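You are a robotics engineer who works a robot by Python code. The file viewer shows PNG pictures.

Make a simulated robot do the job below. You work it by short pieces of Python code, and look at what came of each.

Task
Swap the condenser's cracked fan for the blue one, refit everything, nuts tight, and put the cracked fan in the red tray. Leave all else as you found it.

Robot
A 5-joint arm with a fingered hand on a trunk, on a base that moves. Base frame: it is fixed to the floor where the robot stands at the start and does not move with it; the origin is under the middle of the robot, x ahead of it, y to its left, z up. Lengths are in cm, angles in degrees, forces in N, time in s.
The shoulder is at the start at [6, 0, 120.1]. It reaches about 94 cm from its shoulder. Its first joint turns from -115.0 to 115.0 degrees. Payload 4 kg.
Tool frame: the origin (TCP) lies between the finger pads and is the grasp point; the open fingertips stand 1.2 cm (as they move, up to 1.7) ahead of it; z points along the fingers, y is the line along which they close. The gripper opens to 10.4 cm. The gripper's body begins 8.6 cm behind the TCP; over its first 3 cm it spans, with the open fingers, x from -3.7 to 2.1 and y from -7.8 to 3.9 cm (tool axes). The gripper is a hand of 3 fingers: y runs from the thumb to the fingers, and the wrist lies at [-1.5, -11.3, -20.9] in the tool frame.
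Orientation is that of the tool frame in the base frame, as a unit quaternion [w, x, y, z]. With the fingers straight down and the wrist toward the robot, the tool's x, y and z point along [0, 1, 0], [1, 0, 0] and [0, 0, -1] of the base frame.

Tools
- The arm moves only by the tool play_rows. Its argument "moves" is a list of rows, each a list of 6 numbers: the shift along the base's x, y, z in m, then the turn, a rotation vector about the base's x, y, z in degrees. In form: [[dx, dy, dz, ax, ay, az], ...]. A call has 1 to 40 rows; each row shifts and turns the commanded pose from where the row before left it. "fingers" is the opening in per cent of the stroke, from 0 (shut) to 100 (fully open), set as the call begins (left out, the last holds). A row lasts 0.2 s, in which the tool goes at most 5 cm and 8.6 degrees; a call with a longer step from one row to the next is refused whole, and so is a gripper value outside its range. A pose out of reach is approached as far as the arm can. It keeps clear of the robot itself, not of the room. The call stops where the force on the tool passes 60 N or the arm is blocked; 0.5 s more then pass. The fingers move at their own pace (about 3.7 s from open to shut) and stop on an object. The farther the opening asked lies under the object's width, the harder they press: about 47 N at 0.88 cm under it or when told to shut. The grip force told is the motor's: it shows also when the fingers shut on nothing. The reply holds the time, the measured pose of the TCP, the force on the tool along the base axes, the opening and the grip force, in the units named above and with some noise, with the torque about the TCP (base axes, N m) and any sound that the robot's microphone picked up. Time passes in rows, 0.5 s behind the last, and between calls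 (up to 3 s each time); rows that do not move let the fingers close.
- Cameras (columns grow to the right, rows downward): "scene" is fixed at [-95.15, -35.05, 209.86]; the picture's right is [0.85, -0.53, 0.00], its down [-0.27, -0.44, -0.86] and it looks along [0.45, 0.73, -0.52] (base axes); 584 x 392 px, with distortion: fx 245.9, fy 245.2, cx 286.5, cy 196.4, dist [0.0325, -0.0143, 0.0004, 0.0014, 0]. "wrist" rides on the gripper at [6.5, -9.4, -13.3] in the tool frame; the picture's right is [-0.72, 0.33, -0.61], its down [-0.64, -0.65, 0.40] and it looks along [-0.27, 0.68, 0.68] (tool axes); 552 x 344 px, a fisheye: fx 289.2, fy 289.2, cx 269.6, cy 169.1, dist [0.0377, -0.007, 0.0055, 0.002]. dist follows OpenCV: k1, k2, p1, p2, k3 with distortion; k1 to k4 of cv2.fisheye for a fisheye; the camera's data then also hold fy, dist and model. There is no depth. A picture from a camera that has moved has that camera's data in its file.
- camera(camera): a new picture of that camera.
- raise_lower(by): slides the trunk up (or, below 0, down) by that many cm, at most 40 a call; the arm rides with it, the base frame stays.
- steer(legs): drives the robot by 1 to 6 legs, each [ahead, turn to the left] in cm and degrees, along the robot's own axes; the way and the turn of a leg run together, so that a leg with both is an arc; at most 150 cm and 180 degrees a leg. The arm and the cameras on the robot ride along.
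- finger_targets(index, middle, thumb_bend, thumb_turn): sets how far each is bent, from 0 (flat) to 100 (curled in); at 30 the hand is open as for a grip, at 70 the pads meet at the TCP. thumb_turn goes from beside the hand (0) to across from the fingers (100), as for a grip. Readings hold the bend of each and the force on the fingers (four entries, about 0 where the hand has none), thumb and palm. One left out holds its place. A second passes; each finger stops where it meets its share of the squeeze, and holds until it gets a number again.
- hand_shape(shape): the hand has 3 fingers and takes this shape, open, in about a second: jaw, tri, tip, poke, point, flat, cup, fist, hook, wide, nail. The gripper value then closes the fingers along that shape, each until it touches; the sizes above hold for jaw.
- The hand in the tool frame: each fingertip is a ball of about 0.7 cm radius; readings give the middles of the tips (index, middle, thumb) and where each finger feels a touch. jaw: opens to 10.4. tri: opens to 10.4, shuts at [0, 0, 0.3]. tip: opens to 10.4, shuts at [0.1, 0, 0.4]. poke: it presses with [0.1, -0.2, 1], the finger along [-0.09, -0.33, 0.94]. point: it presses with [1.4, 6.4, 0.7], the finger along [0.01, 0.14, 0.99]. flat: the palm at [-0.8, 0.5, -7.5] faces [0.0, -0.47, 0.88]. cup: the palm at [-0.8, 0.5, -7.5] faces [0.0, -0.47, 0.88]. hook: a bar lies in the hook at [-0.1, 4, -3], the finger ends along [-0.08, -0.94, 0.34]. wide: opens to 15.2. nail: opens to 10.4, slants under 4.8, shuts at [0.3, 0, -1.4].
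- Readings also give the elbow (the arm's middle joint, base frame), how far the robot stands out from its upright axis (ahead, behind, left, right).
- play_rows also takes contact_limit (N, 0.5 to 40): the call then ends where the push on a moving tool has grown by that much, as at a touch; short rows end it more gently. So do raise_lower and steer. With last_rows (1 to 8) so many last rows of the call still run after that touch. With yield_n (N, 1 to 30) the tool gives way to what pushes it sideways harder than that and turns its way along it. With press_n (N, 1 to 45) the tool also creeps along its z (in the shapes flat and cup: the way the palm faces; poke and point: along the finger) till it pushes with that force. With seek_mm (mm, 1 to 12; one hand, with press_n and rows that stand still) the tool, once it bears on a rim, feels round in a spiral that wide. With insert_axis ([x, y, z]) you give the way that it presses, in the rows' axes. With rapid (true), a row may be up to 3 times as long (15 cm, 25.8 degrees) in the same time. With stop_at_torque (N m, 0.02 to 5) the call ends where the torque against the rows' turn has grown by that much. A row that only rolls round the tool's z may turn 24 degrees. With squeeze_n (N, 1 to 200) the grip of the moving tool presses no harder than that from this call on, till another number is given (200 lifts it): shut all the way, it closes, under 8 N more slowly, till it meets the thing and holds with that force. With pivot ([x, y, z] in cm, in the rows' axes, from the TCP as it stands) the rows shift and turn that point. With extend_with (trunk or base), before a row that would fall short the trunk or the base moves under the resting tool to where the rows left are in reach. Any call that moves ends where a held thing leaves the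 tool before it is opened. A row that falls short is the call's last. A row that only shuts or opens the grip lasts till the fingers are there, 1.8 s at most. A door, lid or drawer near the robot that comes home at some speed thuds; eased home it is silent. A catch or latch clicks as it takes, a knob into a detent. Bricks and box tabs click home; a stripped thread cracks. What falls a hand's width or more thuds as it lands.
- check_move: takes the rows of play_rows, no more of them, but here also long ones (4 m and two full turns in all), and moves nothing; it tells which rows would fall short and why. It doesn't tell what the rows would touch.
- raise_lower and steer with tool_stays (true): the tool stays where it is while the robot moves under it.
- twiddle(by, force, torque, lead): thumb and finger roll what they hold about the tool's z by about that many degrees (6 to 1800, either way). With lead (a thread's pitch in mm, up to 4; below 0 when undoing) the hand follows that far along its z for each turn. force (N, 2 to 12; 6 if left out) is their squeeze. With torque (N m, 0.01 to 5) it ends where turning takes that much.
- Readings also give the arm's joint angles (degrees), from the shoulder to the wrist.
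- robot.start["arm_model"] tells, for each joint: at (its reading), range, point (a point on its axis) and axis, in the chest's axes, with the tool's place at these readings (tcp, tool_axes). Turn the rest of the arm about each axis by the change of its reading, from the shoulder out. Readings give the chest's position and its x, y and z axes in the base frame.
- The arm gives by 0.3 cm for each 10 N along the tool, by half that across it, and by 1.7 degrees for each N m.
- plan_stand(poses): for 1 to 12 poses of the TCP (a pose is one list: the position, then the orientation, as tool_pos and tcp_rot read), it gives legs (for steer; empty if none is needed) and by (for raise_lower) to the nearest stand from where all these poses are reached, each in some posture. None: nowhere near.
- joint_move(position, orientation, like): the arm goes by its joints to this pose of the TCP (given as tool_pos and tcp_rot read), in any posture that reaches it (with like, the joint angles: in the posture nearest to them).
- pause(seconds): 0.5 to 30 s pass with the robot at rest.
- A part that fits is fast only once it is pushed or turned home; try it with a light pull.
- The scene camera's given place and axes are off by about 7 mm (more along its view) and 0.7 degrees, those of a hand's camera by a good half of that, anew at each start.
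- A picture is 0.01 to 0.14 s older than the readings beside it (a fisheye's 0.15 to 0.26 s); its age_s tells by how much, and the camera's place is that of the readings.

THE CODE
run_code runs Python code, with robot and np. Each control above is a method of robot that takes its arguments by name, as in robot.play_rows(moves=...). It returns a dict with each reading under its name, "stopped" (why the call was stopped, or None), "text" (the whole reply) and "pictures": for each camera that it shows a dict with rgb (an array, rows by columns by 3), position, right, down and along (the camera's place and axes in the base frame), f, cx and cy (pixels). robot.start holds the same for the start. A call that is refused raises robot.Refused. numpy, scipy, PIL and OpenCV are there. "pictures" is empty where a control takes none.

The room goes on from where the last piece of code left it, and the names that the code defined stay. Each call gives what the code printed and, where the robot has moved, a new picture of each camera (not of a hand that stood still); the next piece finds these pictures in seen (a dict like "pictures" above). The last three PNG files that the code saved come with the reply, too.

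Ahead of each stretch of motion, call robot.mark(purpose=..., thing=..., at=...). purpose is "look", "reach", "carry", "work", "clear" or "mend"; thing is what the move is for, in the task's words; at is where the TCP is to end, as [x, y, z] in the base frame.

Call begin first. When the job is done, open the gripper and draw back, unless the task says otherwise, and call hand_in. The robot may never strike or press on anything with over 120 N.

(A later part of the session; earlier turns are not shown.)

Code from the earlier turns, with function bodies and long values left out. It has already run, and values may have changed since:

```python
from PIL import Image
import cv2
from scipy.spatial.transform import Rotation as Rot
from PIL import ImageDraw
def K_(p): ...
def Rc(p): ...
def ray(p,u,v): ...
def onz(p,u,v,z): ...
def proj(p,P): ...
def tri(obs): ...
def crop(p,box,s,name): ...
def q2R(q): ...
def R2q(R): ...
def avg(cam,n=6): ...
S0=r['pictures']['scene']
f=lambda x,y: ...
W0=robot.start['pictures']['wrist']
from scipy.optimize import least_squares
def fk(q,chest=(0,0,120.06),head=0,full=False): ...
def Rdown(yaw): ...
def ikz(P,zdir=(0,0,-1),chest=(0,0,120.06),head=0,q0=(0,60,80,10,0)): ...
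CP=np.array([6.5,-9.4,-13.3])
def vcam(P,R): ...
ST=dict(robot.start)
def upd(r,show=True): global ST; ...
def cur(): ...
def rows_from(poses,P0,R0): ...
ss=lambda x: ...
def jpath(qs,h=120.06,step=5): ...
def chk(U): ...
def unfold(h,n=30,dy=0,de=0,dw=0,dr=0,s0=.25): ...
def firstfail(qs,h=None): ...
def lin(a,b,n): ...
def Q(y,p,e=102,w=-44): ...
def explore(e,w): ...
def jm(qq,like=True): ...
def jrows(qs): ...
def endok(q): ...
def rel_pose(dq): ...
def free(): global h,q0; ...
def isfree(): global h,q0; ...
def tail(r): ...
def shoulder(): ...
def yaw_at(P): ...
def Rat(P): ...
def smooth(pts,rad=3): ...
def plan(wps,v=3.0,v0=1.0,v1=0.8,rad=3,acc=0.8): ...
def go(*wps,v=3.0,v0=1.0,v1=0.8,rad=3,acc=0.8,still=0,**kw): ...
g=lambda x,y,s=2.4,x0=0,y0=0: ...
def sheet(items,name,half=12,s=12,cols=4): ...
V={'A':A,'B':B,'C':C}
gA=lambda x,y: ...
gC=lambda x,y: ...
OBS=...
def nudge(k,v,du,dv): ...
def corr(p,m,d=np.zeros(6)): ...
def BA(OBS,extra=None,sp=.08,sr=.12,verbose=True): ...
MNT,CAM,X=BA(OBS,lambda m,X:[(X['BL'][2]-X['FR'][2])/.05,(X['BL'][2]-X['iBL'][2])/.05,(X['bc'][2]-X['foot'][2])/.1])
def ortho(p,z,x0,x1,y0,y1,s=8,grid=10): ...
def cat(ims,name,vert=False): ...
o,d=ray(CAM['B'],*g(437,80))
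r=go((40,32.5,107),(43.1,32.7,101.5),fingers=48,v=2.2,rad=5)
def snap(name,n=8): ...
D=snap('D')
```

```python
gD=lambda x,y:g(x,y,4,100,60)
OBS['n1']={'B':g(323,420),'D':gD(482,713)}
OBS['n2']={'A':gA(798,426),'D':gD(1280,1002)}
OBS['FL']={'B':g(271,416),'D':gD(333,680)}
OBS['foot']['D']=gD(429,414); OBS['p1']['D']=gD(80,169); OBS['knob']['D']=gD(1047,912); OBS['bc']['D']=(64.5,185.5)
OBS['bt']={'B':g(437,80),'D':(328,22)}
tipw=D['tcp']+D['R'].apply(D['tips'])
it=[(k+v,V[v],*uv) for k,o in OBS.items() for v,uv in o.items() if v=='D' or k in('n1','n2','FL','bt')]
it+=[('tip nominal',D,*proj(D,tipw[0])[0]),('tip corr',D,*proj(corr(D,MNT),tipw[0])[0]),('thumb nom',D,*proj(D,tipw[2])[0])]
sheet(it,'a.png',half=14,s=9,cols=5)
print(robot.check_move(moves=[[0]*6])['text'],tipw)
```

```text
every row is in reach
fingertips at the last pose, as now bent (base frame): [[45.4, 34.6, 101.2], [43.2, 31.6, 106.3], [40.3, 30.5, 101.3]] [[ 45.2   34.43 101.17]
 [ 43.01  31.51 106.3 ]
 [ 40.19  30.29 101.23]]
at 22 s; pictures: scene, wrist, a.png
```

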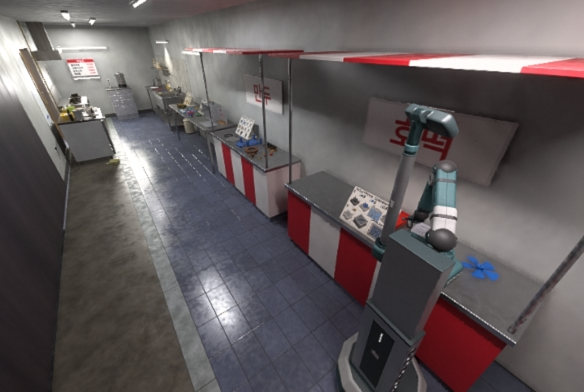

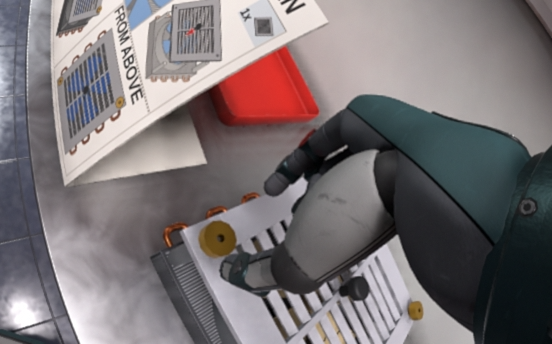

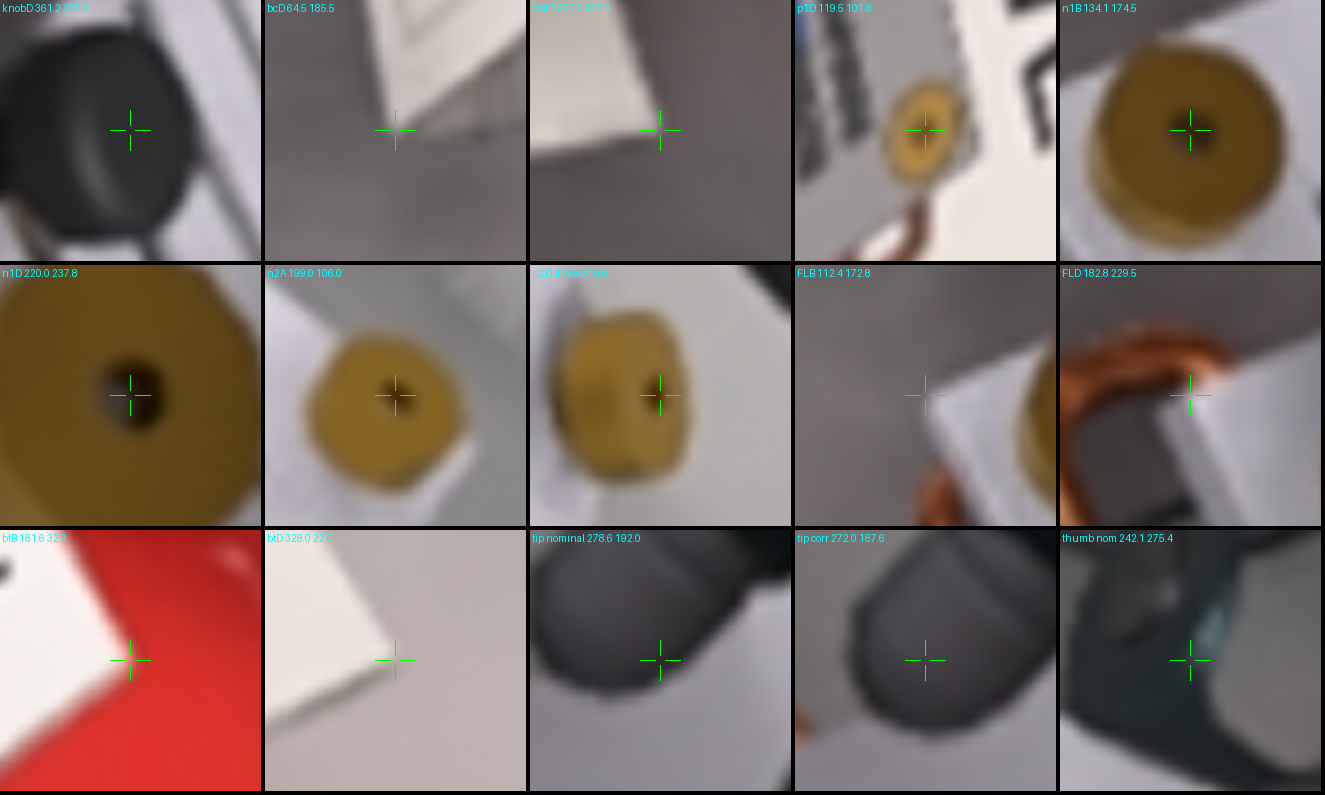

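```python
nudge('knob','D',1.3,-.5);nudge('foot','D',.5,.3);nudge('n1','B',.2,.2);nudge('n1','D',.1,0);nudge('n2','A',.1,.1);nudge('n2','D',-.7,0);nudge('FL','B',.5,-.2);nudge('FL','D',-.7,0);nudge('bt','B',.2,.2);nudge('bt','D',0,0);nudge('bc','D',0,.5)
TIPOBS=[('D',(273.7,186.1))]
def ex(m,X):
    r=[(X['BL'][2]-X[k][2])/.05 for k in('FR','iBL','FL')]+[(X['bc'][2]-X['foot'][2])/.15,(X['n1'][2]-X['n2'][2])/.05]
    for v,uv in TIPOBS:
        p=V[v]; r+=list((proj(corr(p,m),p['tcp']+p['R'].apply(p['tips'][0]))[0]-uv)/.8)
    return r
MNT,CAM,X=BA(OBS,ex)
cD=corr(D,MNT)
print('nut from D',onz(cD,*OBS['n1']['D'],X['n1'][2]), D['R'].inv().apply(D['position']-D['tcp']))
cat([ortho(cD,z,39,47,28.5,36.5,s=70,grid=1) for z in (X['n1'][2],X['FL'][2])],'a.png')
```

```text
mount [ 0.24  0.34  0.14 -0.21  0.24 -0.69] +- [0.08 0.09 0.27 0.22 0.18 0.18] cost 12.8
A [-0.04  0.   -0.06 -0.01  0.16 -0.08]
B [ 0.05 -0.03  0.07 -0.1  -0.23 -0.04]
C [ 0.01  0.02 -0.    0.02 -0.02  0.07]
D [-0.02  0.   -0.02  0.07  0.09  0.08]
fan [70.18 -4.53 85.84] +- [0.63 0.33 0.67] {'A': [-0.1, 0.2], 'B': [0.2, -0.2]}
knob [55.64 23.27 97.56] +- [0.31 0.1  0.32] {'A': [-0.1, -0.2], 'B': [0.2, 0.0], 'C': [0.1, -0.1], 'D': [-0.2, 0.2]}
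BL [66.36 37.9  94.87] +- [0.43 0.2  0.36] {'A': [-0.0, -0.1], 'B': [0.0, 0.1]}
FR [44.84  8.3  94.87] +- [0.25 0.12 0.36] {'A': [-0.0, -0.1], 'B': [-0.0, 0.2]}
iBL [63.13 34.36 94.88] +- [0.4  0.17 0.36] {'A': [0.1, 0.2], 'B': [-0.0, -0.2]}
bc [33.97 42.91 82.24] +- [0.24 0.2  0.44] {'B': [0.0, -0.2], 'C': [0.1, -0.1], 'D': [-0.1, 0.2]}
foot [53.23 43.89 82.27] +- [0.37 0.21 0.45] {'B': [0.1, 0.3], 'C': [-0.1, -0.1], 'D': [0.0, -0.2]}
p1 [39.14 47.3  91.69] +- [0.27 0.22 0.38] {'B': [0.3, 0.1], 'C': [-0.1, 0.1], 'D': [-0.2, -0.2]}
p2 [34.15 56.02 83.8 ] +- [0.29 0.33 0.51] {'B': [0.0, -0.0], 'C': [-0.0, 0.0]}
n1 [42.86 32.48 96.41] +- [0.26 0.11 0.33] {'B': [-0.1, -0.1], 'D': [0.1, 0.1]}
n2 [68.43 13.92 96.42] +- [0.38 0.15 0.33] {'A': [0.0, 0.2], 'D': [0.0, -0.2]}
FL [40.85 33.95 94.87] +- [0.26 0.12 0.36] {'B': [-0.1, 0.2], 'D': [0.1, -0.1]}
bt [ 49.2   44.13 108.29] +- [0.31 0.17 0.26] {'B': [-0.1, -0.2], 'D': [0.0, 0.1]}
nut from D [42.92 32.45 96.41] [  6.68  -9.36 -13.14]
at 22 s; pictures: a.png
```

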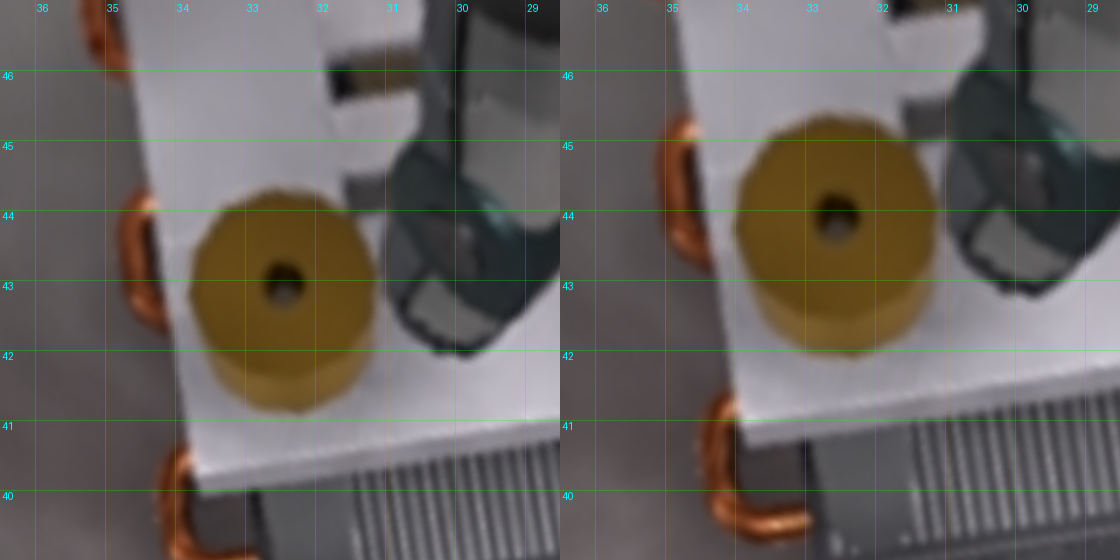

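```python
robot.mark(purpose='reach',thing='near grille nut',at=[42.95,32.55,96.25])
r=go((42.95,32.55,96.25),fingers=37,v=1.5,v1=.3,contact_limit=3,still=3); print(r['fingertips'],r['finger forces'])
E=snap('E'); crop(E,(180,150,340,300),7,'a.png')
```

```text
t 25.0 pos [43.1, 32.62, 96.31] F [-0.1, 0.2, 0.5] T [0.0, 0.0, 0.03] gap 3.81 g 0.0 stop None
   ['mean force: [-0.13, 0.02, -0.05]', 'joint angles: [-39.5, 54.4, 0.0, 118.3, 0.0, -29.7, 0.2]', 'stops so far: 1']
[[0.01, 2.62, 0.44], [-0.87, -0.42, -4.74], [-0.04, -2.64, 0.29]] [0.0, 0.0, 0.1, 0.1, 0.0, 0.1]
at 25 s; pictures: scene, wrist, a.png
```

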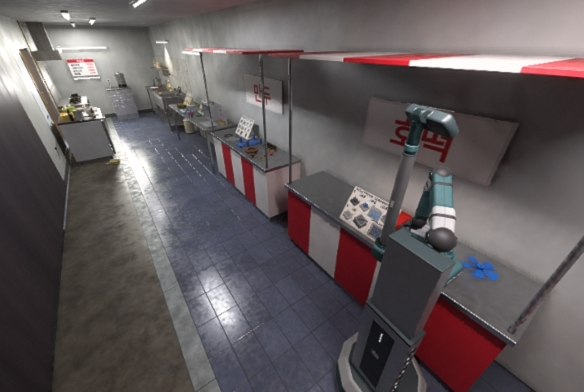

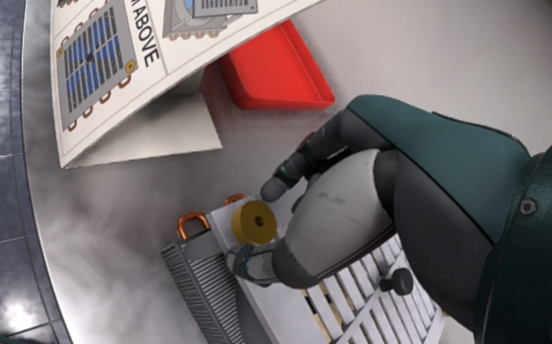

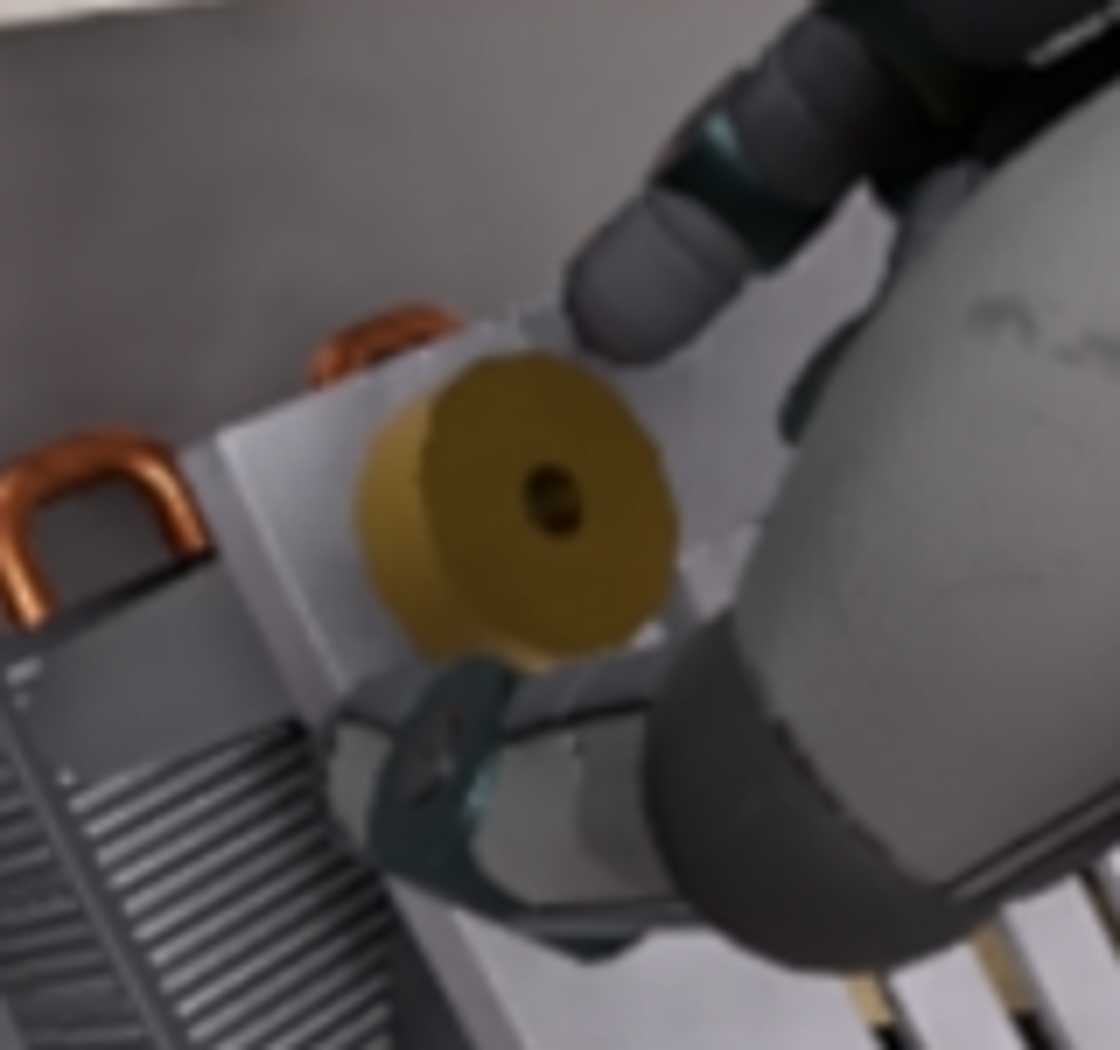

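```python
OBS['n1']['E']=g(553,502,7,180,150); OBS['FL']['E']=g(215,435,7,180,150); TIPOBS.append(('E',g(637,293,7,180,150)))
MNT,CAM,X=BA(OBS,ex,verbose=False); print(X['n1'],X['FL'])
cE=corr(E,MNT)
for z in (96.1,96.4,96.7): print(E['R'].inv().apply(onz(cE,*OBS['n1']['E'],z)-E['tcp']))
def hand(r): print('   tips',r['fingertips'][0],r['fingertips'][2],'ff',r['finger forces'],'Ftool',q2R(r['tcp_rot']).inv().apply(r.get('mean force',r['ft_force'])))
Z=[0]*6
r=upd(robot.play_rows(moves=[Z]*4,fingers=0,squeeze_n=6)); tail(r); hand(r)
```

```text
mount [ 0.19  0.34  0.12 -0.17  0.25 -0.7 ] +- [0.07 0.07 0.26 0.2  0.17 0.18] cost 13.9
[42.84 32.52 96.4 ] [40.81 33.98 94.9 ]
[-0.06 -0.02  0.21]
[ 0.08 -0.24 -0.09]
[ 0.22 -0.45 -0.39]
t 27.1 pos [43.07, 32.61, 96.28] F [-1.2, -1.1, -0.2] T [0.01, 0.02, -0.01] gap 2.52 g 5.9 stop None
   ['mean force: [-0.52, -0.38, -0.25]', 'touch: [[0.13, 1.3, 0.35], -, [-0.01, -1.34, 0.28]]', 'joint angles: [-39.5, 54.4, 0.0, 118.2, 0.0, -29.8, 0.3]', 'stops so far: 1']
   tips [0.1, 1.8, 0.44] [-0.02, -1.93, 0.24] ff [3.9, 0.1, 0.0, 0.1, 5.3, 0.0] Ftool [ 0.03 -0.64  0.25]
at 27 s; pictures: scene, wrist
```

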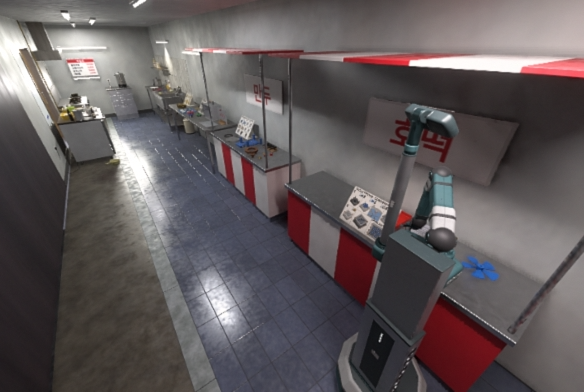

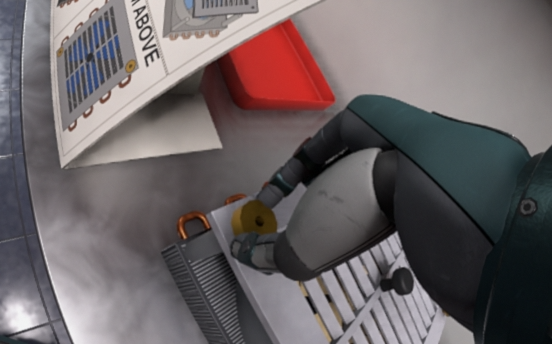

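```python
ex0=ex
NY=[('n1',E['tcp'],E['R'],np.array([0.05,-0.07]))]
def ex(m,X):
    r=ex0(m,X)
    for k,P,R,xy in NY: r+=list((R.inv().apply(X[k]-P)[:2]-xy)/[.1,.06])
    return r
MNT,CAM,X=BA(OBS,ex,verbose=False); print({k:X[k] for k in X})
def toolcam():
    Ms=[];Ps=[]
    for k,p in V.items():
        if 'R' in p:
            c=corr(p,MNT); Ms.append(p['R'].inv()*Rot.from_matrix(Rc(c))); Ps.append(p['R'].inv().apply(c['position']-p['tcp']))
    M=Rot.concatenate(Ms).mean().as_matrix(); q=dict(W0); q.update(position=np.mean(Ps,0),right=M[:,0],down=M[:,1],along=M[:,2]); return q
TC=toolcam()
def ony(uv,y=0):
    o,d=ray(TC,*uv); return o+d*(y-o[1])/d[1]
print(TC['position'],ony(OBS['n1']['E'],-.07))
robot.mark(purpose='work',thing='near grille nut',at=[43.05,32.6,96.1])
r=upd(robot.play_rows(moves=[Z,[-.0004,-.0002,-.003,0,0,0]],fingers=29)); hand(r)
F0=snap('F0')
r=upd(robot.twiddle(by=-360,force=9,lead=-1.0)); tail(r); hand(r)
F1=snap('F1')
def pair(ps,name,box=(215,180,305,270),s=7):
    cat([Image.fromarray(p['rgb']).crop(box).resize(((box[2]-box[0])*s,(box[3]-box[1])*s),Image.BICUBIC) for p in ps],name)
pair([F0,F1],'a.png')
```

```text
mount [ 0.19  0.34  0.29 -0.17  0.27 -0.63] +- [0.06 0.07 0.13 0.2  0.17 0.16] cost 14.3
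{'fan': array([70.41, -4.55, 85.57]), 'knob': array([55.82, 23.33, 97.36]), 'BL': array([66.59, 38.01, 94.68]), 'FR': array([44.97,  8.33, 94.67]), 'iBL': array([63.35, 34.45, 94.68]), 'bc': array([34.1 , 43.06, 82.  ]), 'foot': array([53.43, 44.04, 82.04]), 'p1': array([39.29, 47.45, 91.49]), 'p2': array([34.29, 56.2 , 83.57]), 'n1': array([43.02, 32.58, 96.19]), 'n2': array([68.66, 13.95, 96.2 ]), 'FL': array([40.99, 34.05, 94.68]), 'bt': array([ 49.35,  44.24, 108.15])}
[  6.18  -9.38 -12.93] [ 0.05 -0.07  0.09]
t 28.4 pos [43.1, 32.76, 95.98] F [-0.2, -0.1, -0.7] T [-0.05, -0.03, -0.01] gap 2.84 g 0.2 stop None
   tips [-0.05, 2.05, 0.39] [-0.04, -2.14, 0.31] ff [0.1, 0.0, 0.1, 0.1, 0.0, 0.1] Ftool [ 0.05 -0.22  0.7 ]
t 30.1 pos [43.08, 32.75, 95.93] F [-1.0, -1.1, -1.1] T [0.0, 0.01, 0.01] gap 2.41 g 8.9 stop the wrist has no room to roll
   ['mean force: [-0.34, -0.8, 0.02]', 'touch: [[0.1, 1.38, 0.29], -, [-0.03, -1.28, 0.29]]', 'joint angles: [-39.6, 54.8, 0.0, 118.1, 0.0, -30.0, 0.3]', 'stops so far: 1', 'fingers rolled: 0.0', 'strokes: 0', 'stopped: the wrist has no room to roll']
   tips [0.01, 1.8, 0.37] [0.11, -1.83, 0.29] ff [7.5, 0.0, 0.0, 0.0, 8.2, 0.0] Ftool [-0.4  -0.77 -0.02]
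at 30 s; pictures: scene, wrist, a.png
```

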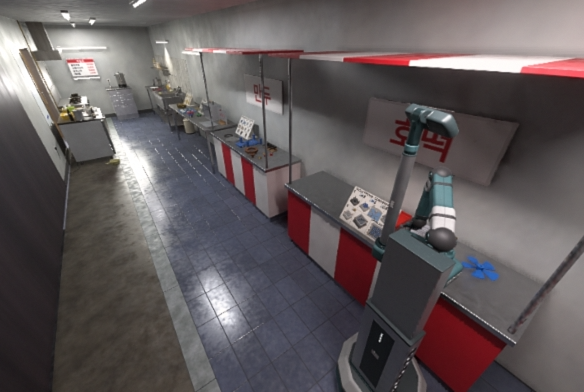

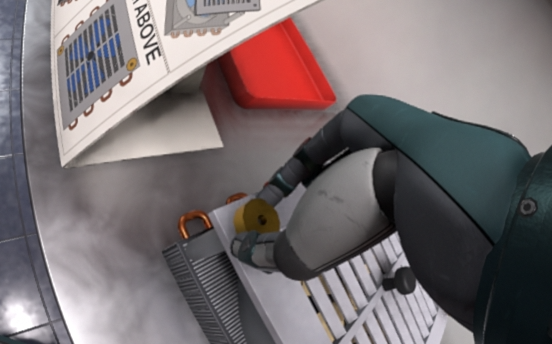

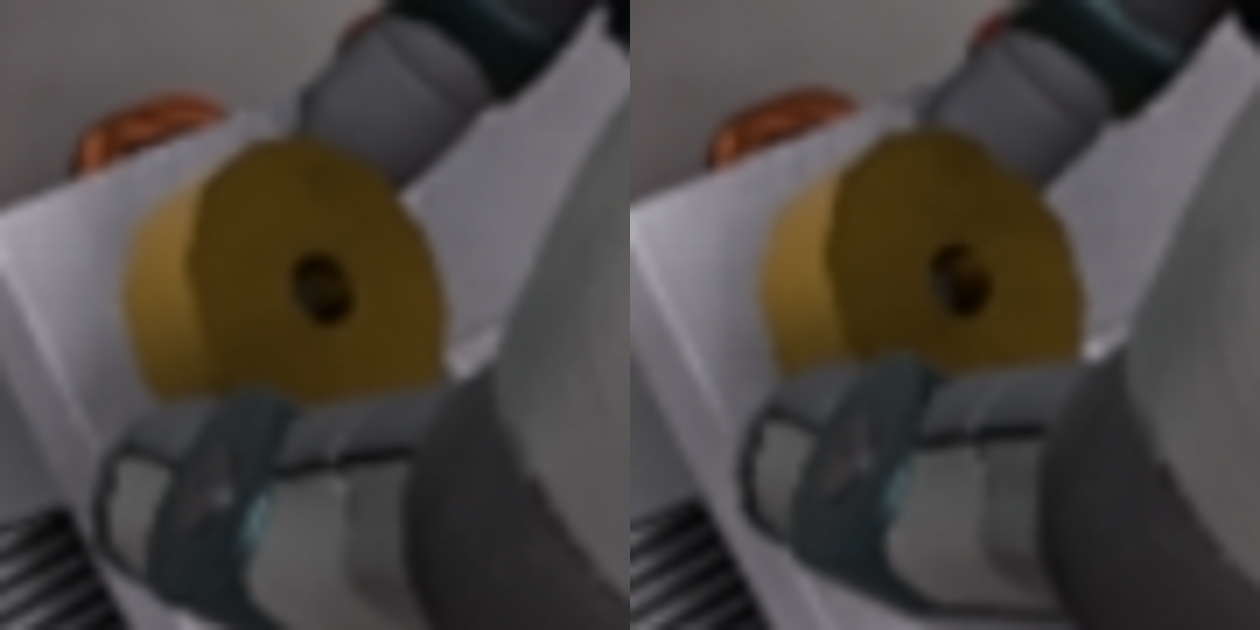

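```python
try:
    r=upd(robot.twiddle(by=-40,force=9)); tail(r); hand(r)
except robot.Refused as e: print('refused',e)
```

```text
t 37.1 pos [43.07, 32.79, 95.93] F [-0.2, -0.4, 0.2] T [-0.01, -0.04, 0.0] gap 3.18 g 0.1 stop None
   ['joint angles: [-39.6, 54.8, 0.0, 118.1, 0.0, -30.0, 0.3]', 'stops so far: 1', 'fingers rolled: -39.0', 'strokes: 3']
   tips [0.18, 2.29, 0.44] [0.16, -2.2, 0.24] ff [0.1, 0.1, 0.0, 0.0, 0.0, 0.1] Ftool [-0.18 -0.41 -0.2 ]
at 37 s; pictures: scene, wrist
```

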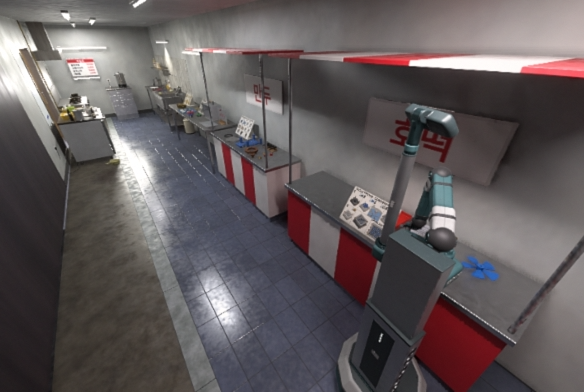

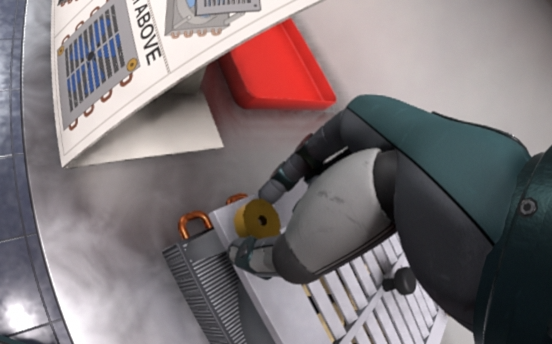

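```python
from scipy.ndimage import map_coordinates
F2=snap('F2',12)
def tcimg(p):
    q=dict(TC); q['rgb']=p['rgb']; return q
def wcam(p):
    q=dict(TC); M=p['R'].as_matrix()@Rc(TC); q.update(rgb=p['rgb'],position=p['tcp']+p['R'].apply(TC['position']),right=M[:,0],down=M[:,1],along=M[:,2]); return q
def bright(p,gm=.6):
    q=dict(p); q['rgb']=(255*(p['rgb']/255.)**gm).astype(np.uint8); return q
cat([ortho(bright(wcam(p)),96.19,41,45,30.6,34.6,s=100,grid=0) for p in (F0,F1,F2)],'a.png')
```

```text
at 37 s; pictures: a.png
```

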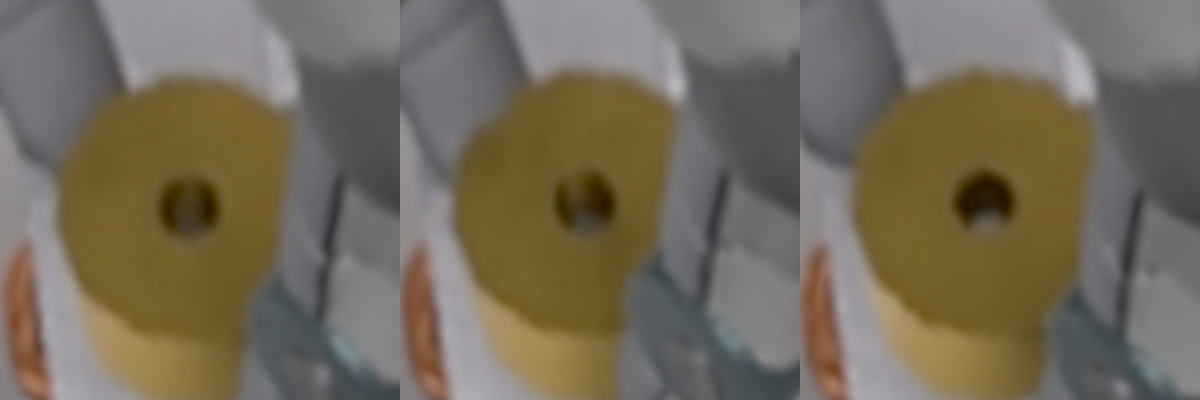

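```python
def phase(p,c,z,R=1.3,arcs=((-30,165),),N=(12,),plot=None):
    cam=wcam(p); an=np.concatenate([np.arange(a,b,1.5) for a,b in arcs]); rs=np.arange(R-.3,R+.3,.01)
    P=np.array([[c[0]+r*np.cos(a),c[1]+r*np.sin(a),z] for a in np.radians(an) for r in rs]); uv=proj(cam,P)
    I=map_coordinates(p['rgb'].astype(float)@[.3,.59,.11],[uv[:,1],uv[:,0]],order=3).reshape(len(an),len(rs))
    G=np.abs(np.gradient(I,axis=1)); G=np.maximum(G-.5*G.max(1,keepdims=True),0)
    re_=(G*rs).sum(1)/G.sum(1); a=np.radians(an); out=[]
    for n in N:
        M=np.c_[np.ones_like(a),np.cos(a),np.sin(a),np.cos(n*a),np.sin(n*a)]
        s=least_squares(lambda x:M@x-re_,[R,0,0,0,0],loss='cauchy',f_scale=.02).x
        out.append((n,'R %.3f c %.3f %.3f amp %.3f phase %.1f'%(s[0],c[0]+s[1],c[1]+s[2],np.hypot(s[3],s[4]),(np.degrees(np.arctan2(s[4],s[3]))/n)%(360/n))))
    return out
print(phase(D,(43.05,32.5),96.19,arcs=((-85,260),),N=(8,10,12,14,16,18)))
for p in (E,F0,F1,F2): print(phase(p,(43,32.7),96.19,N=(12,16)))
```

```text
[(8, 'R 1.361 c 43.085 32.492 amp 0.012 phase 13.6'), (10, 'R 1.361 c 43.087 32.491 amp 0.008 phase 3.4'), (12, 'R 1.356 c 43.088 32.496 amp 0.014 phase 9.1'), (14, 'R 1.362 c 43.087 32.487 amp 0.010 phase 10.8'), (16, 'R 1.362 c 43.087 32.489 amp 0.007 phase 1.7'), (18, 'R 1.363 c 43.086 32.490 amp 0.000 phase 1.4')]
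[(12, 'R 1.353 c 43.055 32.615 amp 0.020 phase 6.4'), (16, 'R 1.355 c 43.054 32.617 amp 0.006 phase 0.9')]
[(12, 'R 1.336 c 42.921 32.712 amp 0.016 phase 9.7'), (16, 'R 1.337 c 42.921 32.712 amp 0.004 phase 11.2')]
[(12, 'R 1.337 c 42.973 32.754 amp 0.016 phase 8.9'), (16, 'R 1.345 c 42.967 32.748 amp 0.007 phase 10.8')]
[(12, 'R 1.337 c 42.990 32.758 amp 0.016 phase 4.5'), (16, 'R 1.328 c 42.988 32.767 amp 0.008 phase 12.9')]
at 37 s; pictures: none, as the robot has not moved
```

```python
r=robot.camera(camera='wrist'); print([k for k in r])
r=robot.check_move(moves=[Z]); print({k:v for k,v in r.items() if k!='pictures'})
CT=np.array([0.03,0,0.33])
def base():
    x,y,hd=ST['robot x, y, heading']; return np.array([x,y,ST['chest position'][2]]),hd
def pinchpose(c,th,ct=CT):
    # pinch centre at c, pinch line level and turned by th (ccw from above) from the upright pose
    ch,hd=base(); y0=yaw_at(c); ps=np.radians(y0+th); yd=np.array([np.cos(ps),np.sin(ps),0])
    exq=lambda x:[x[0],x[1],0,x[2],0,x[3],x[4]]
    def fn(x):
        p,T=fk(exq(x),ch,hd); return np.r_[p+T@ct-c,30*(T[:,1]-yd)]
    s=least_squares(fn,[hd-y0,60,90,-10,-th]); p,T=fk(exq(s.x),ch,hd)
    return p,Rot.from_matrix(T),s.x
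c=np.array([43.05,32.65,95.6])
for th in range(-40,41,10):
    p,R,q=pinchpose(c,th); print(th,p,q,'lean',np.degrees(np.arccos(-R.as_matrix()[2,2])).round(1),'cam',p+R.apply(CP))
U=[pinchpose(c,th)[:2] for th in list(range(0,36,5))+list(range(30,-36,-5))]
print(chk(U),np.linalg.norm(np.array(rows_from(U[1:],*U[0]))[:,3:],axis=1))
```

```text
['stopped', 'text', 'taken', 'pictures']
{'stopped': None, 'text': 'every row is in reach\nfingertips at the last pose, as now bent (base frame): [[44.8, 34.2, 95.6], [43.3, 31.8, 100.9], [41.3, 31.3, 95.7]]', 'every row is in reach': '', 'fingertips at the last pose, as now bent (base frame)': [[44.8, 34.2, 95.6], [43.3, 31.8, 100.9], [41.3, 31.3, 95.7]]}
-40 [43.05 32.44 95.85] [-36.92  61.78 123.5  -54.43  49.36] lean 35.0 cam [ 33.63  30.18 110.47]
-30 [43.08 32.49 95.89] [-37.4   57.82 121.75 -42.42  35.69] lean 23.4 cam [ 33.69  31.6  110.68]
-20 [43.09 32.54 95.91] [-38.02  56.   119.94 -35.3   23.28] lean 14.5 cam [ 33.24  32.17 110.42]
-10 [43.08 32.59 95.92] [-38.76  55.14 118.61 -31.3   11.47] lean 7.0 cam [ 32.52  32.15 109.91]
0 [43.07 32.63 95.93] [-39.59  54.76 117.93 -29.68  -0.05] lean 0.0 cam [ 31.68  31.64 109.23]
10 [43.04 32.66 95.93] [-40.48  54.71 117.97 -30.22 -11.48] lean 7.0 cam [ 30.81  30.72 108.35]
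20 [43.   32.68 95.93] [-41.41  55.01 118.77 -33.08 -23.03] lean 14.3 cam [ 29.98  29.42 107.2 ]
30 [42.96 32.68 95.92] [-42.38  55.94 120.33 -38.86 -34.97] lean 22.8 cam [ 29.23  27.76 105.65]
40 [42.9  32.68 95.89] [-43.36  58.3  122.47 -49.03 -47.78] lean 33.5 cam [ 28.64  25.73 103.39]
every row is in reach [6.07 6.1  6.16 6.27 6.43 6.68 7.05 7.05 6.68 6.43 6.27 6.16 6.1  6.07 6.08 6.12 6.2  6.33 6.53 6.84 7.3 ]
at 37 s; pictures: scene, wrist
```

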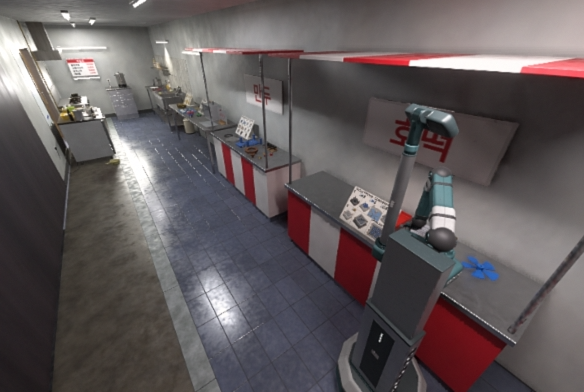

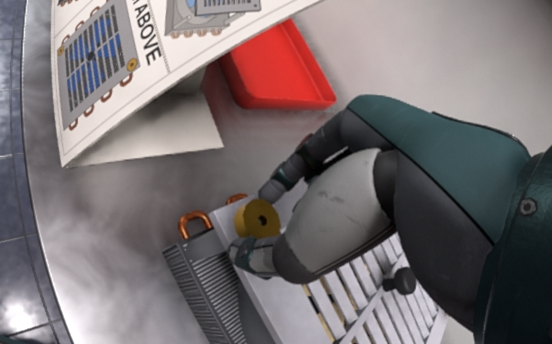

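```python
def arc(c,a,b,step=6.0,dz=0):
    n=max(1,int(np.ceil(abs(b-a)/step)))
    U=[pinchpose(np.array(c)+[0,0,dz*s],a+(b-a)*s)[:2] for s in np.linspace(0,1,n+1)]
    return rows_from(U[1:],*U[0])
r=upd(robot.play_rows(moves=[Z]+arc(c,0,15,3),fingers=0,squeeze_n=16)); tail(r); hand(r)
G=snap('G',12); print(phase(G,(43,32.7),96.19,arcs=((-15,180),)))
pair([F2,G],'a.png')
```

```text
t 39.3 pos [43.0, 32.61, 95.9] F [-0.7, -2.2, -0.1] T [0.04, 0.03, -0.03] gap 2.31 g 15.4 stop None
   ['touch: [[0.13, 1.24, 0.31], -, [0.04, -1.19, 0.28]]', 'joint angles: [-40.9, 55.0, 0.0, 118.5, 0.0, -31.9, -17.1]', 'stops so far: 1']
   tips [0.14, 1.75, 0.27] [0.05, -1.71, 0.3] ff [12.8, 0.0, 0.0, 0.0, 15.4, 0.1] Ftool [-0.69 -2.2   0.21]
[(12, 'R 1.361 c 42.868 32.566 amp 0.017 phase 23.8')]
at 39 s; pictures: scene, wrist, a.png
```

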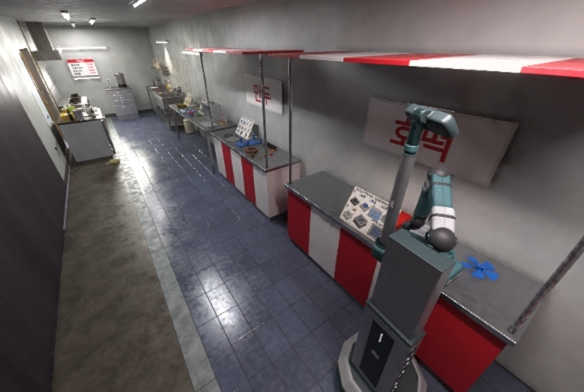

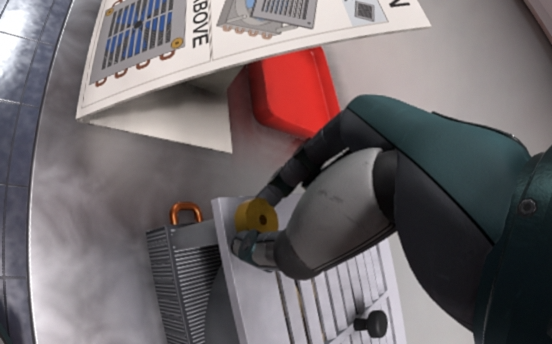

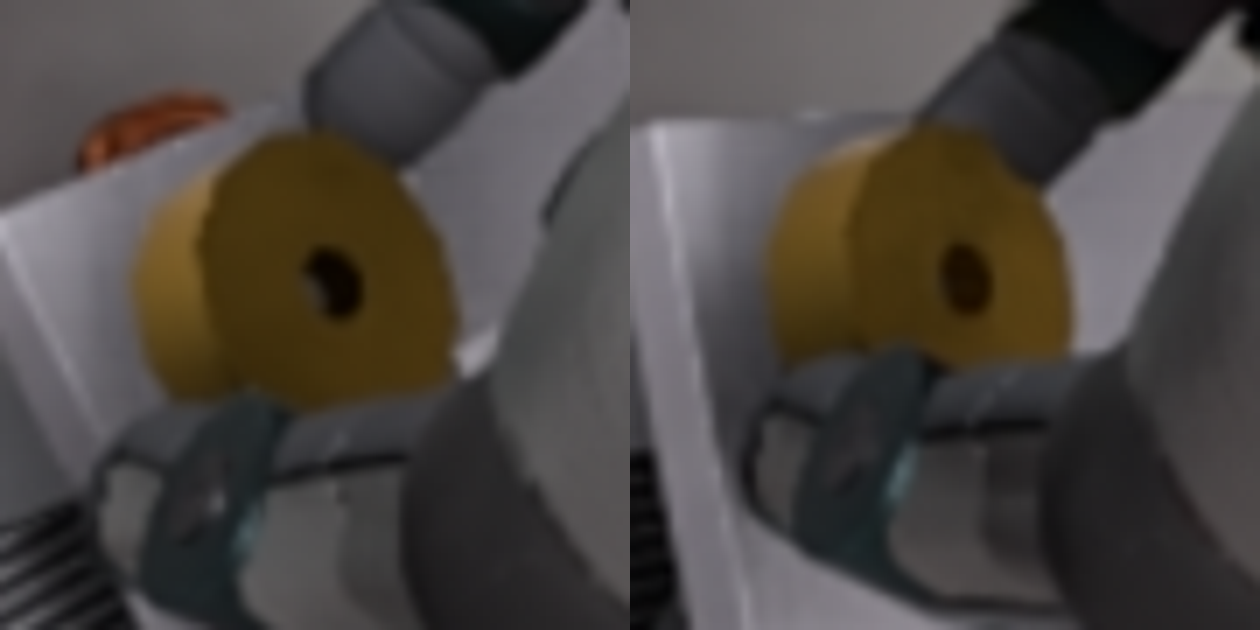

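```python
_AC={}
def arc(c,a,b,step=8.3,dz=0):
    key=(tuple(np.round(c,0)),a,b,step,tuple(np.round(base()[0],0)),round(base()[1]))
    if key not in _AC:
        ths=np.linspace(a,b,15); Rs=[pinchpose(np.array(c),t)[1] for t in ths]
        s=np.r_[0,np.cumsum([np.degrees((y*x.inv()).magnitude()) for x,y in zip(Rs[:-1],Rs[1:])])]
        n=max(1,int(np.ceil(s[-1]/step)))
        U=[pinchpose(np.array(c),t)[:2] for t in np.interp(np.linspace(0,s[-1],n+1),s,ths)]
        _AC[key]=np.array(rows_from(U[1:],*U[0]))
    M=_AC[key].copy(); M[:,2]+=dz/100/len(M)
    return M.tolist()
def brief(r,lab=''):
    T=q2R(r['tcp_rot']); t=np.array(r['fingertips']); m=np.array(r['tool_pos'])+T.apply((t[0]+t[2])/2)
    print(lab,'t',r['t'],'mid',m,'F',r.get('mean force',r['ft_force']),'T',r['wrist_torque'],'gap',r['finger_gap'],'tips',t[0],t[2],r['stopped'] or '', 'SHORT' if 'out of reach' in r['text'] else '')
def PR(lab='',quiet=False,**kw):
    r=upd(robot.play_rows(**kw),False)
    if not quiet or r['stopped'] or 'out of reach' in r['text']: brief(r,lab)
    return r
PR('turn',moves=arc(c,15,35),fingers=0,squeeze_n=10)
for k in range(5):
    r=PR('back',moves=[Z]+arc(c,35,-35),fingers=33)
    if r['stopped']: break
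    r=PR('turn',moves=[Z]+arc(c,-35,35 if k<4 else 0,dz=.03),fingers=0)
    if r['stopped'] or np.linalg.norm(r['ft_force'])>12: break
H=snap('H',12); pair([F2,H],'a.png')
```

```text
turn t 40.5 mid [43.06 32.57 95.64] F [0.2, 0.3, 0.2] T [0.03, 0.04, -0.02] gap 2.2 tips [0.09 1.77 0.34] [ 0.06 -1.76  0.36]  
back t 44.0 mid [43.1  32.65 95.62] F [-0.2, -0.3, 0.2] T [-0.03, 0.04, 0.02] gap 3.43 tips [-0.02  2.56  0.48] [-0.03 -2.53  0.33]  
turn t 47.5 mid [43.15 32.56 95.75] F [-1.4, -2.2, 0.3] T [0.02, -0.01, -0.03] gap 2.42 tips [0.06 1.77 0.41] [-0.04 -1.87  0.28]  
back t 51.1 mid [43.07 32.67 95.5 ] F [-0.4, 0.0, 0.0] T [0.01, -0.02, 0.01] gap 3.43 tips [0.   2.4  0.42] [-0.04 -2.51  0.3 ]  
turn t 54.7 mid [42.79 32.65 95.77] F [-3.7, -1.2, -0.3] T [0.02, 0.03, -0.05] gap 2.44 tips [0.09 1.81 0.27] [ 0.15 -1.81  0.31]  
back t 58.3 mid [42.94 32.78 95.55] F [0.8, -0.3, -1.4] T [0.0, 0.0, 0.03] gap 3.49 tips [0.05 2.37 0.46] [ 0.05 -2.49  0.29]  
turn t 62.0 mid [43.06 32.66 95.77] F [-1.2, -1.0, 0.8] T [-0.02, 0.04, -0.01] gap 2.22 tips [-0.04  1.77  0.35] [ 0.17 -1.82  0.24]  
back t 65.5 mid [43.06 32.74 95.75] F [-0.3, 0.3, 0.8] T [-0.01, 0.0, -0.03] gap 3.66 tips [0.1  2.48 0.36] [ 0.06 -2.46  0.31]  
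turn t 69.2 mid [43.17 32.73 95.66] F [0.2, -2.0, -2.0] T [0.01, 0.02, -0.01] gap 2.15 tips [-0.02  1.77  0.4 ] [ 0.07 -1.79  0.3 ]  
back t 72.9 mid [42.87 32.76 95.8 ] F [-0.8, 1.1, -0.4] T [0.0, -0.01, -0.01] gap 3.57 tips [0.03 2.36 0.46] [-0.05 -2.6   0.27]  
turn t 75.4 mid [42.92 32.7  95.69] F [-0.9, 3.1, -0.1] T [0.02, -0.02, -0.03] gap 2.3 tips [-0.07  1.78  0.43] [ 0.25 -1.84  0.32]
at 75 s; pictures: scene, wrist, a.png
```

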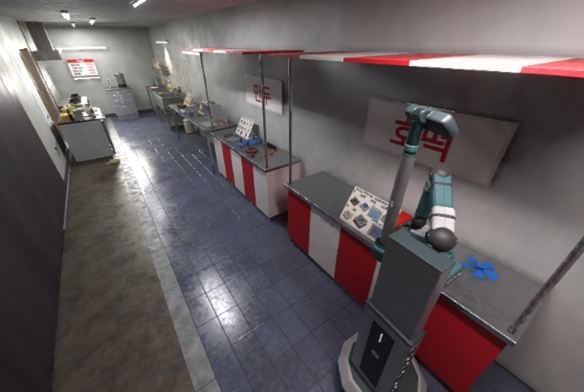

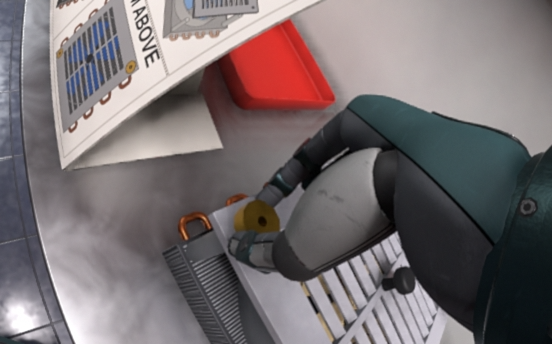

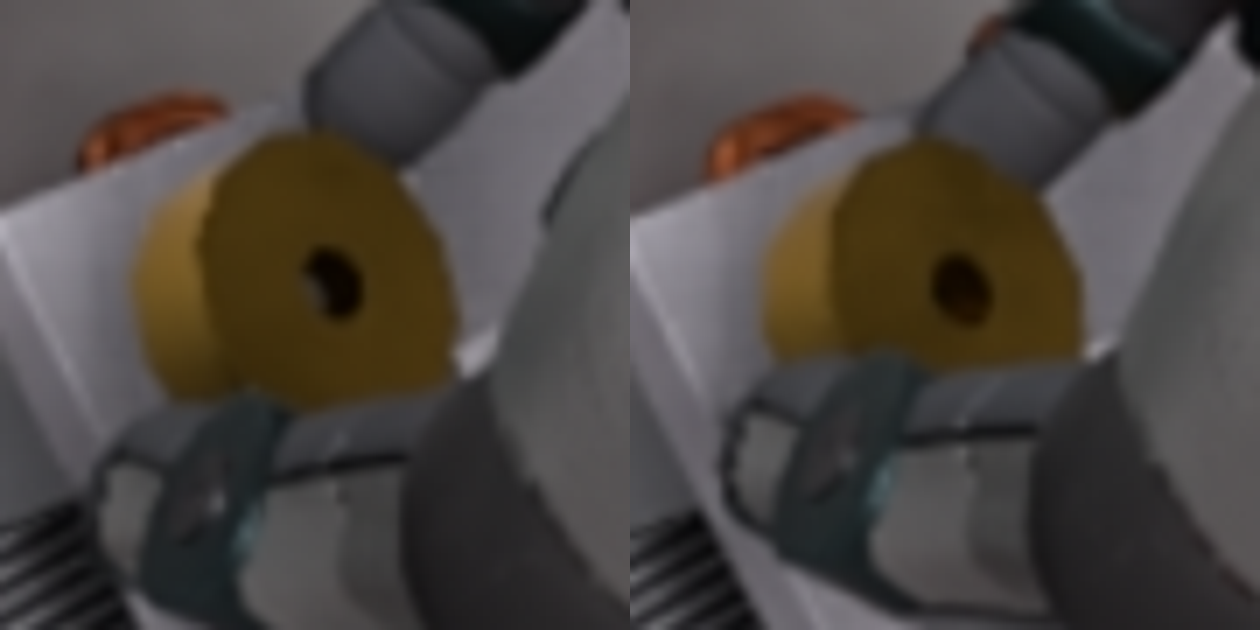

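```python
def holeuv(p,u,v,w=7):
    I=p['rgb'].astype(float)[...,:2].mean(2)
    for _ in range(4):
        yy,xx=np.mgrid[int(round(v))-w-1:int(round(v))+w+2,int(round(u))-w-1:int(round(u))+w+2]
        J=I[yy,xx]; rr=np.hypot(xx-u,yy-v); bg=np.median(J[(rr>w-1)&(rr<w+1)]); lo=np.percentile(J[rr<w],15)
        m=np.clip((np.abs(bg-J)/(bg-lo)-.25)*2,0,1)*(rr<w); u,v=(m*xx).sum()/m.sum(),(m*yy).sum()/m.sum()
    return u,v
def edgefit(cam,z,a,b,half=.35,n=25,sign=0):
    a=np.array(a,float);b=np.array(b,float);t=(b-a)/np.linalg.norm(b-a);nn=np.array([-t[1],t[0]])
    S=np.linspace(0,1,n);O=np.arange(-half,half,.01)
    P=np.array([[*(a+(b-a)*s+nn*o),z] for s in S for o in O]);uv=proj(cam,P)
    I=map_coordinates(cam['rgb'].astype(float)@[.3,.59,.11],[uv[:,1],uv[:,0]],order=3).reshape(n,-1)
    G=np.gradient(I,axis=1); G=np.abs(G) if sign==0 else G*sign
    G=np.maximum(G-.6*G.max(1,keepdims=True),0); o=(G*O).sum(1)/(G.sum(1)+1e-9)
    s=least_squares(lambda x:x[0]*(1-S)+x[1]*S-o,[np.median(o)]*2,loss='cauchy',f_scale=.02).x
    return a+nn*s[0],b+nn*s[1]
def inter(l1,l2):
    t=np.linalg.solve(np.c_[l1[1]-l1[0],l2[0]-l2[1]],l2[0]-l1[0]); return l1[0]+t[0]*(l1[1]-l1[0])
ZG=94.68
FL=X['FL'][:2]; ex_=(X['BL']-X['FL'])[:2]; ex_/=np.linalg.norm(ex_); ey_=np.array([-ex_[1],ex_[0]])
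def rise1(p,uv=(262,220)):
    cam=wcam(p)
    l1=edgefit(cam,ZG,FL+.2*ex_,FL+1.8*ex_,sign=-1); l2=edgefit(cam,ZG,FL-.3*ex_-.3*ey_,FL-.3*ex_-2.5*ey_,sign=1)
    k=inter(l1,l2); u=holeuv(p,*uv); o,d=ray(cam,*u); n=onz(cam,*u,96.19)
    return k,np.array(u),n[:2]-k,d[:2]/-d[2]
for p in (D,E,F0,F1,F2,H): print(*rise1(p,(220,238) if p is D else (261,221)))
```

```text
[40.73 33.98] [220.73 237.56] [ 2.4  -1.48] [0.62 0.07]
[40.33 33.96] [258.5  221.06] [ 2.72 -1.34] [0.85 0.09]
[40.46 34.09] [260.57 220.85] [ 2.46 -1.38] [0.86 0.09]
[40.5  34.14] [261.55 219.87] [ 2.45 -1.4 ] [0.87 0.09]
[40.47 34.14] [262.56 219.8 ] [ 2.55 -1.38] [0.87 0.09]
[40.47 33.93] [261.8  220.87] [ 2.52 -1.34] [0.88 0.1 ]
at 75 s; pictures: none, as the robot has not moved
```

```python
def shift(p,q,box,mode=cv2.MOTION_TRANSLATION,mask=None):
    a=cv2.cvtColor(p['rgb'],cv2.COLOR_RGB2GRAY).astype(np.float32);b=cv2.cvtColor(q['rgb'],cv2.COLOR_RGB2GRAY).astype(np.float32)
    M=np.array([[1,0,box[0]],[0,1,box[1]]],np.float32)
    cc,M=cv2.findTransformECC(a[box[1]:box[3],box[0]:box[2]],b,M,mode,(3,100,1e-5),None,1)
    return round(cc,3),M[:,2]-box[:2]
for ref in (F1,F2):
  for nm,box in [('corner',(208,205,226,228)),('slats',(325,262,375,292)),('front edge',(243,280,285,335)),('nut left',(231,205,246,228)),('nut right',(272,208,283,224)),('hole',(253,211,271,229))]:
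    print(nm,shift(ref,H,box))
print(proj(wcam(H),[[43,32.6,96.19],[43,32.6,96.29]]))
cat([ortho(bright(wcam(p)),ZG,39.5,47,29,35.5,s=70,grid=1) for p in (F1,F2,H)],'a.png')
```

```text
corner (0.984, array([-0.03,  1.71]))
slats (0.994, array([-0.54,  0.31]))
front edge (0.999, array([-0.13,  0.95]))
nut left (0.984, array([0.16, 1.87]))
nut right (0.988, array([0.3 , 2.13]))
hole (0.925, array([0.23, 1.  ]))
corner (0.984, array([-0.27,  1.27]))
slats (0.99, array([-1.5 , -1.77]))
front edge (0.998, array([-0.32,  0.5 ]))
nut left (0.97, array([-0.24, -0.44]))
nut right (0.988, array([0.01, 1.6 ]))
hole (0.929, array([-0.7 ,  1.05]))
[[261.89 220.64]
 [262.93 220.17]]
at 75 s; pictures: a.png
```

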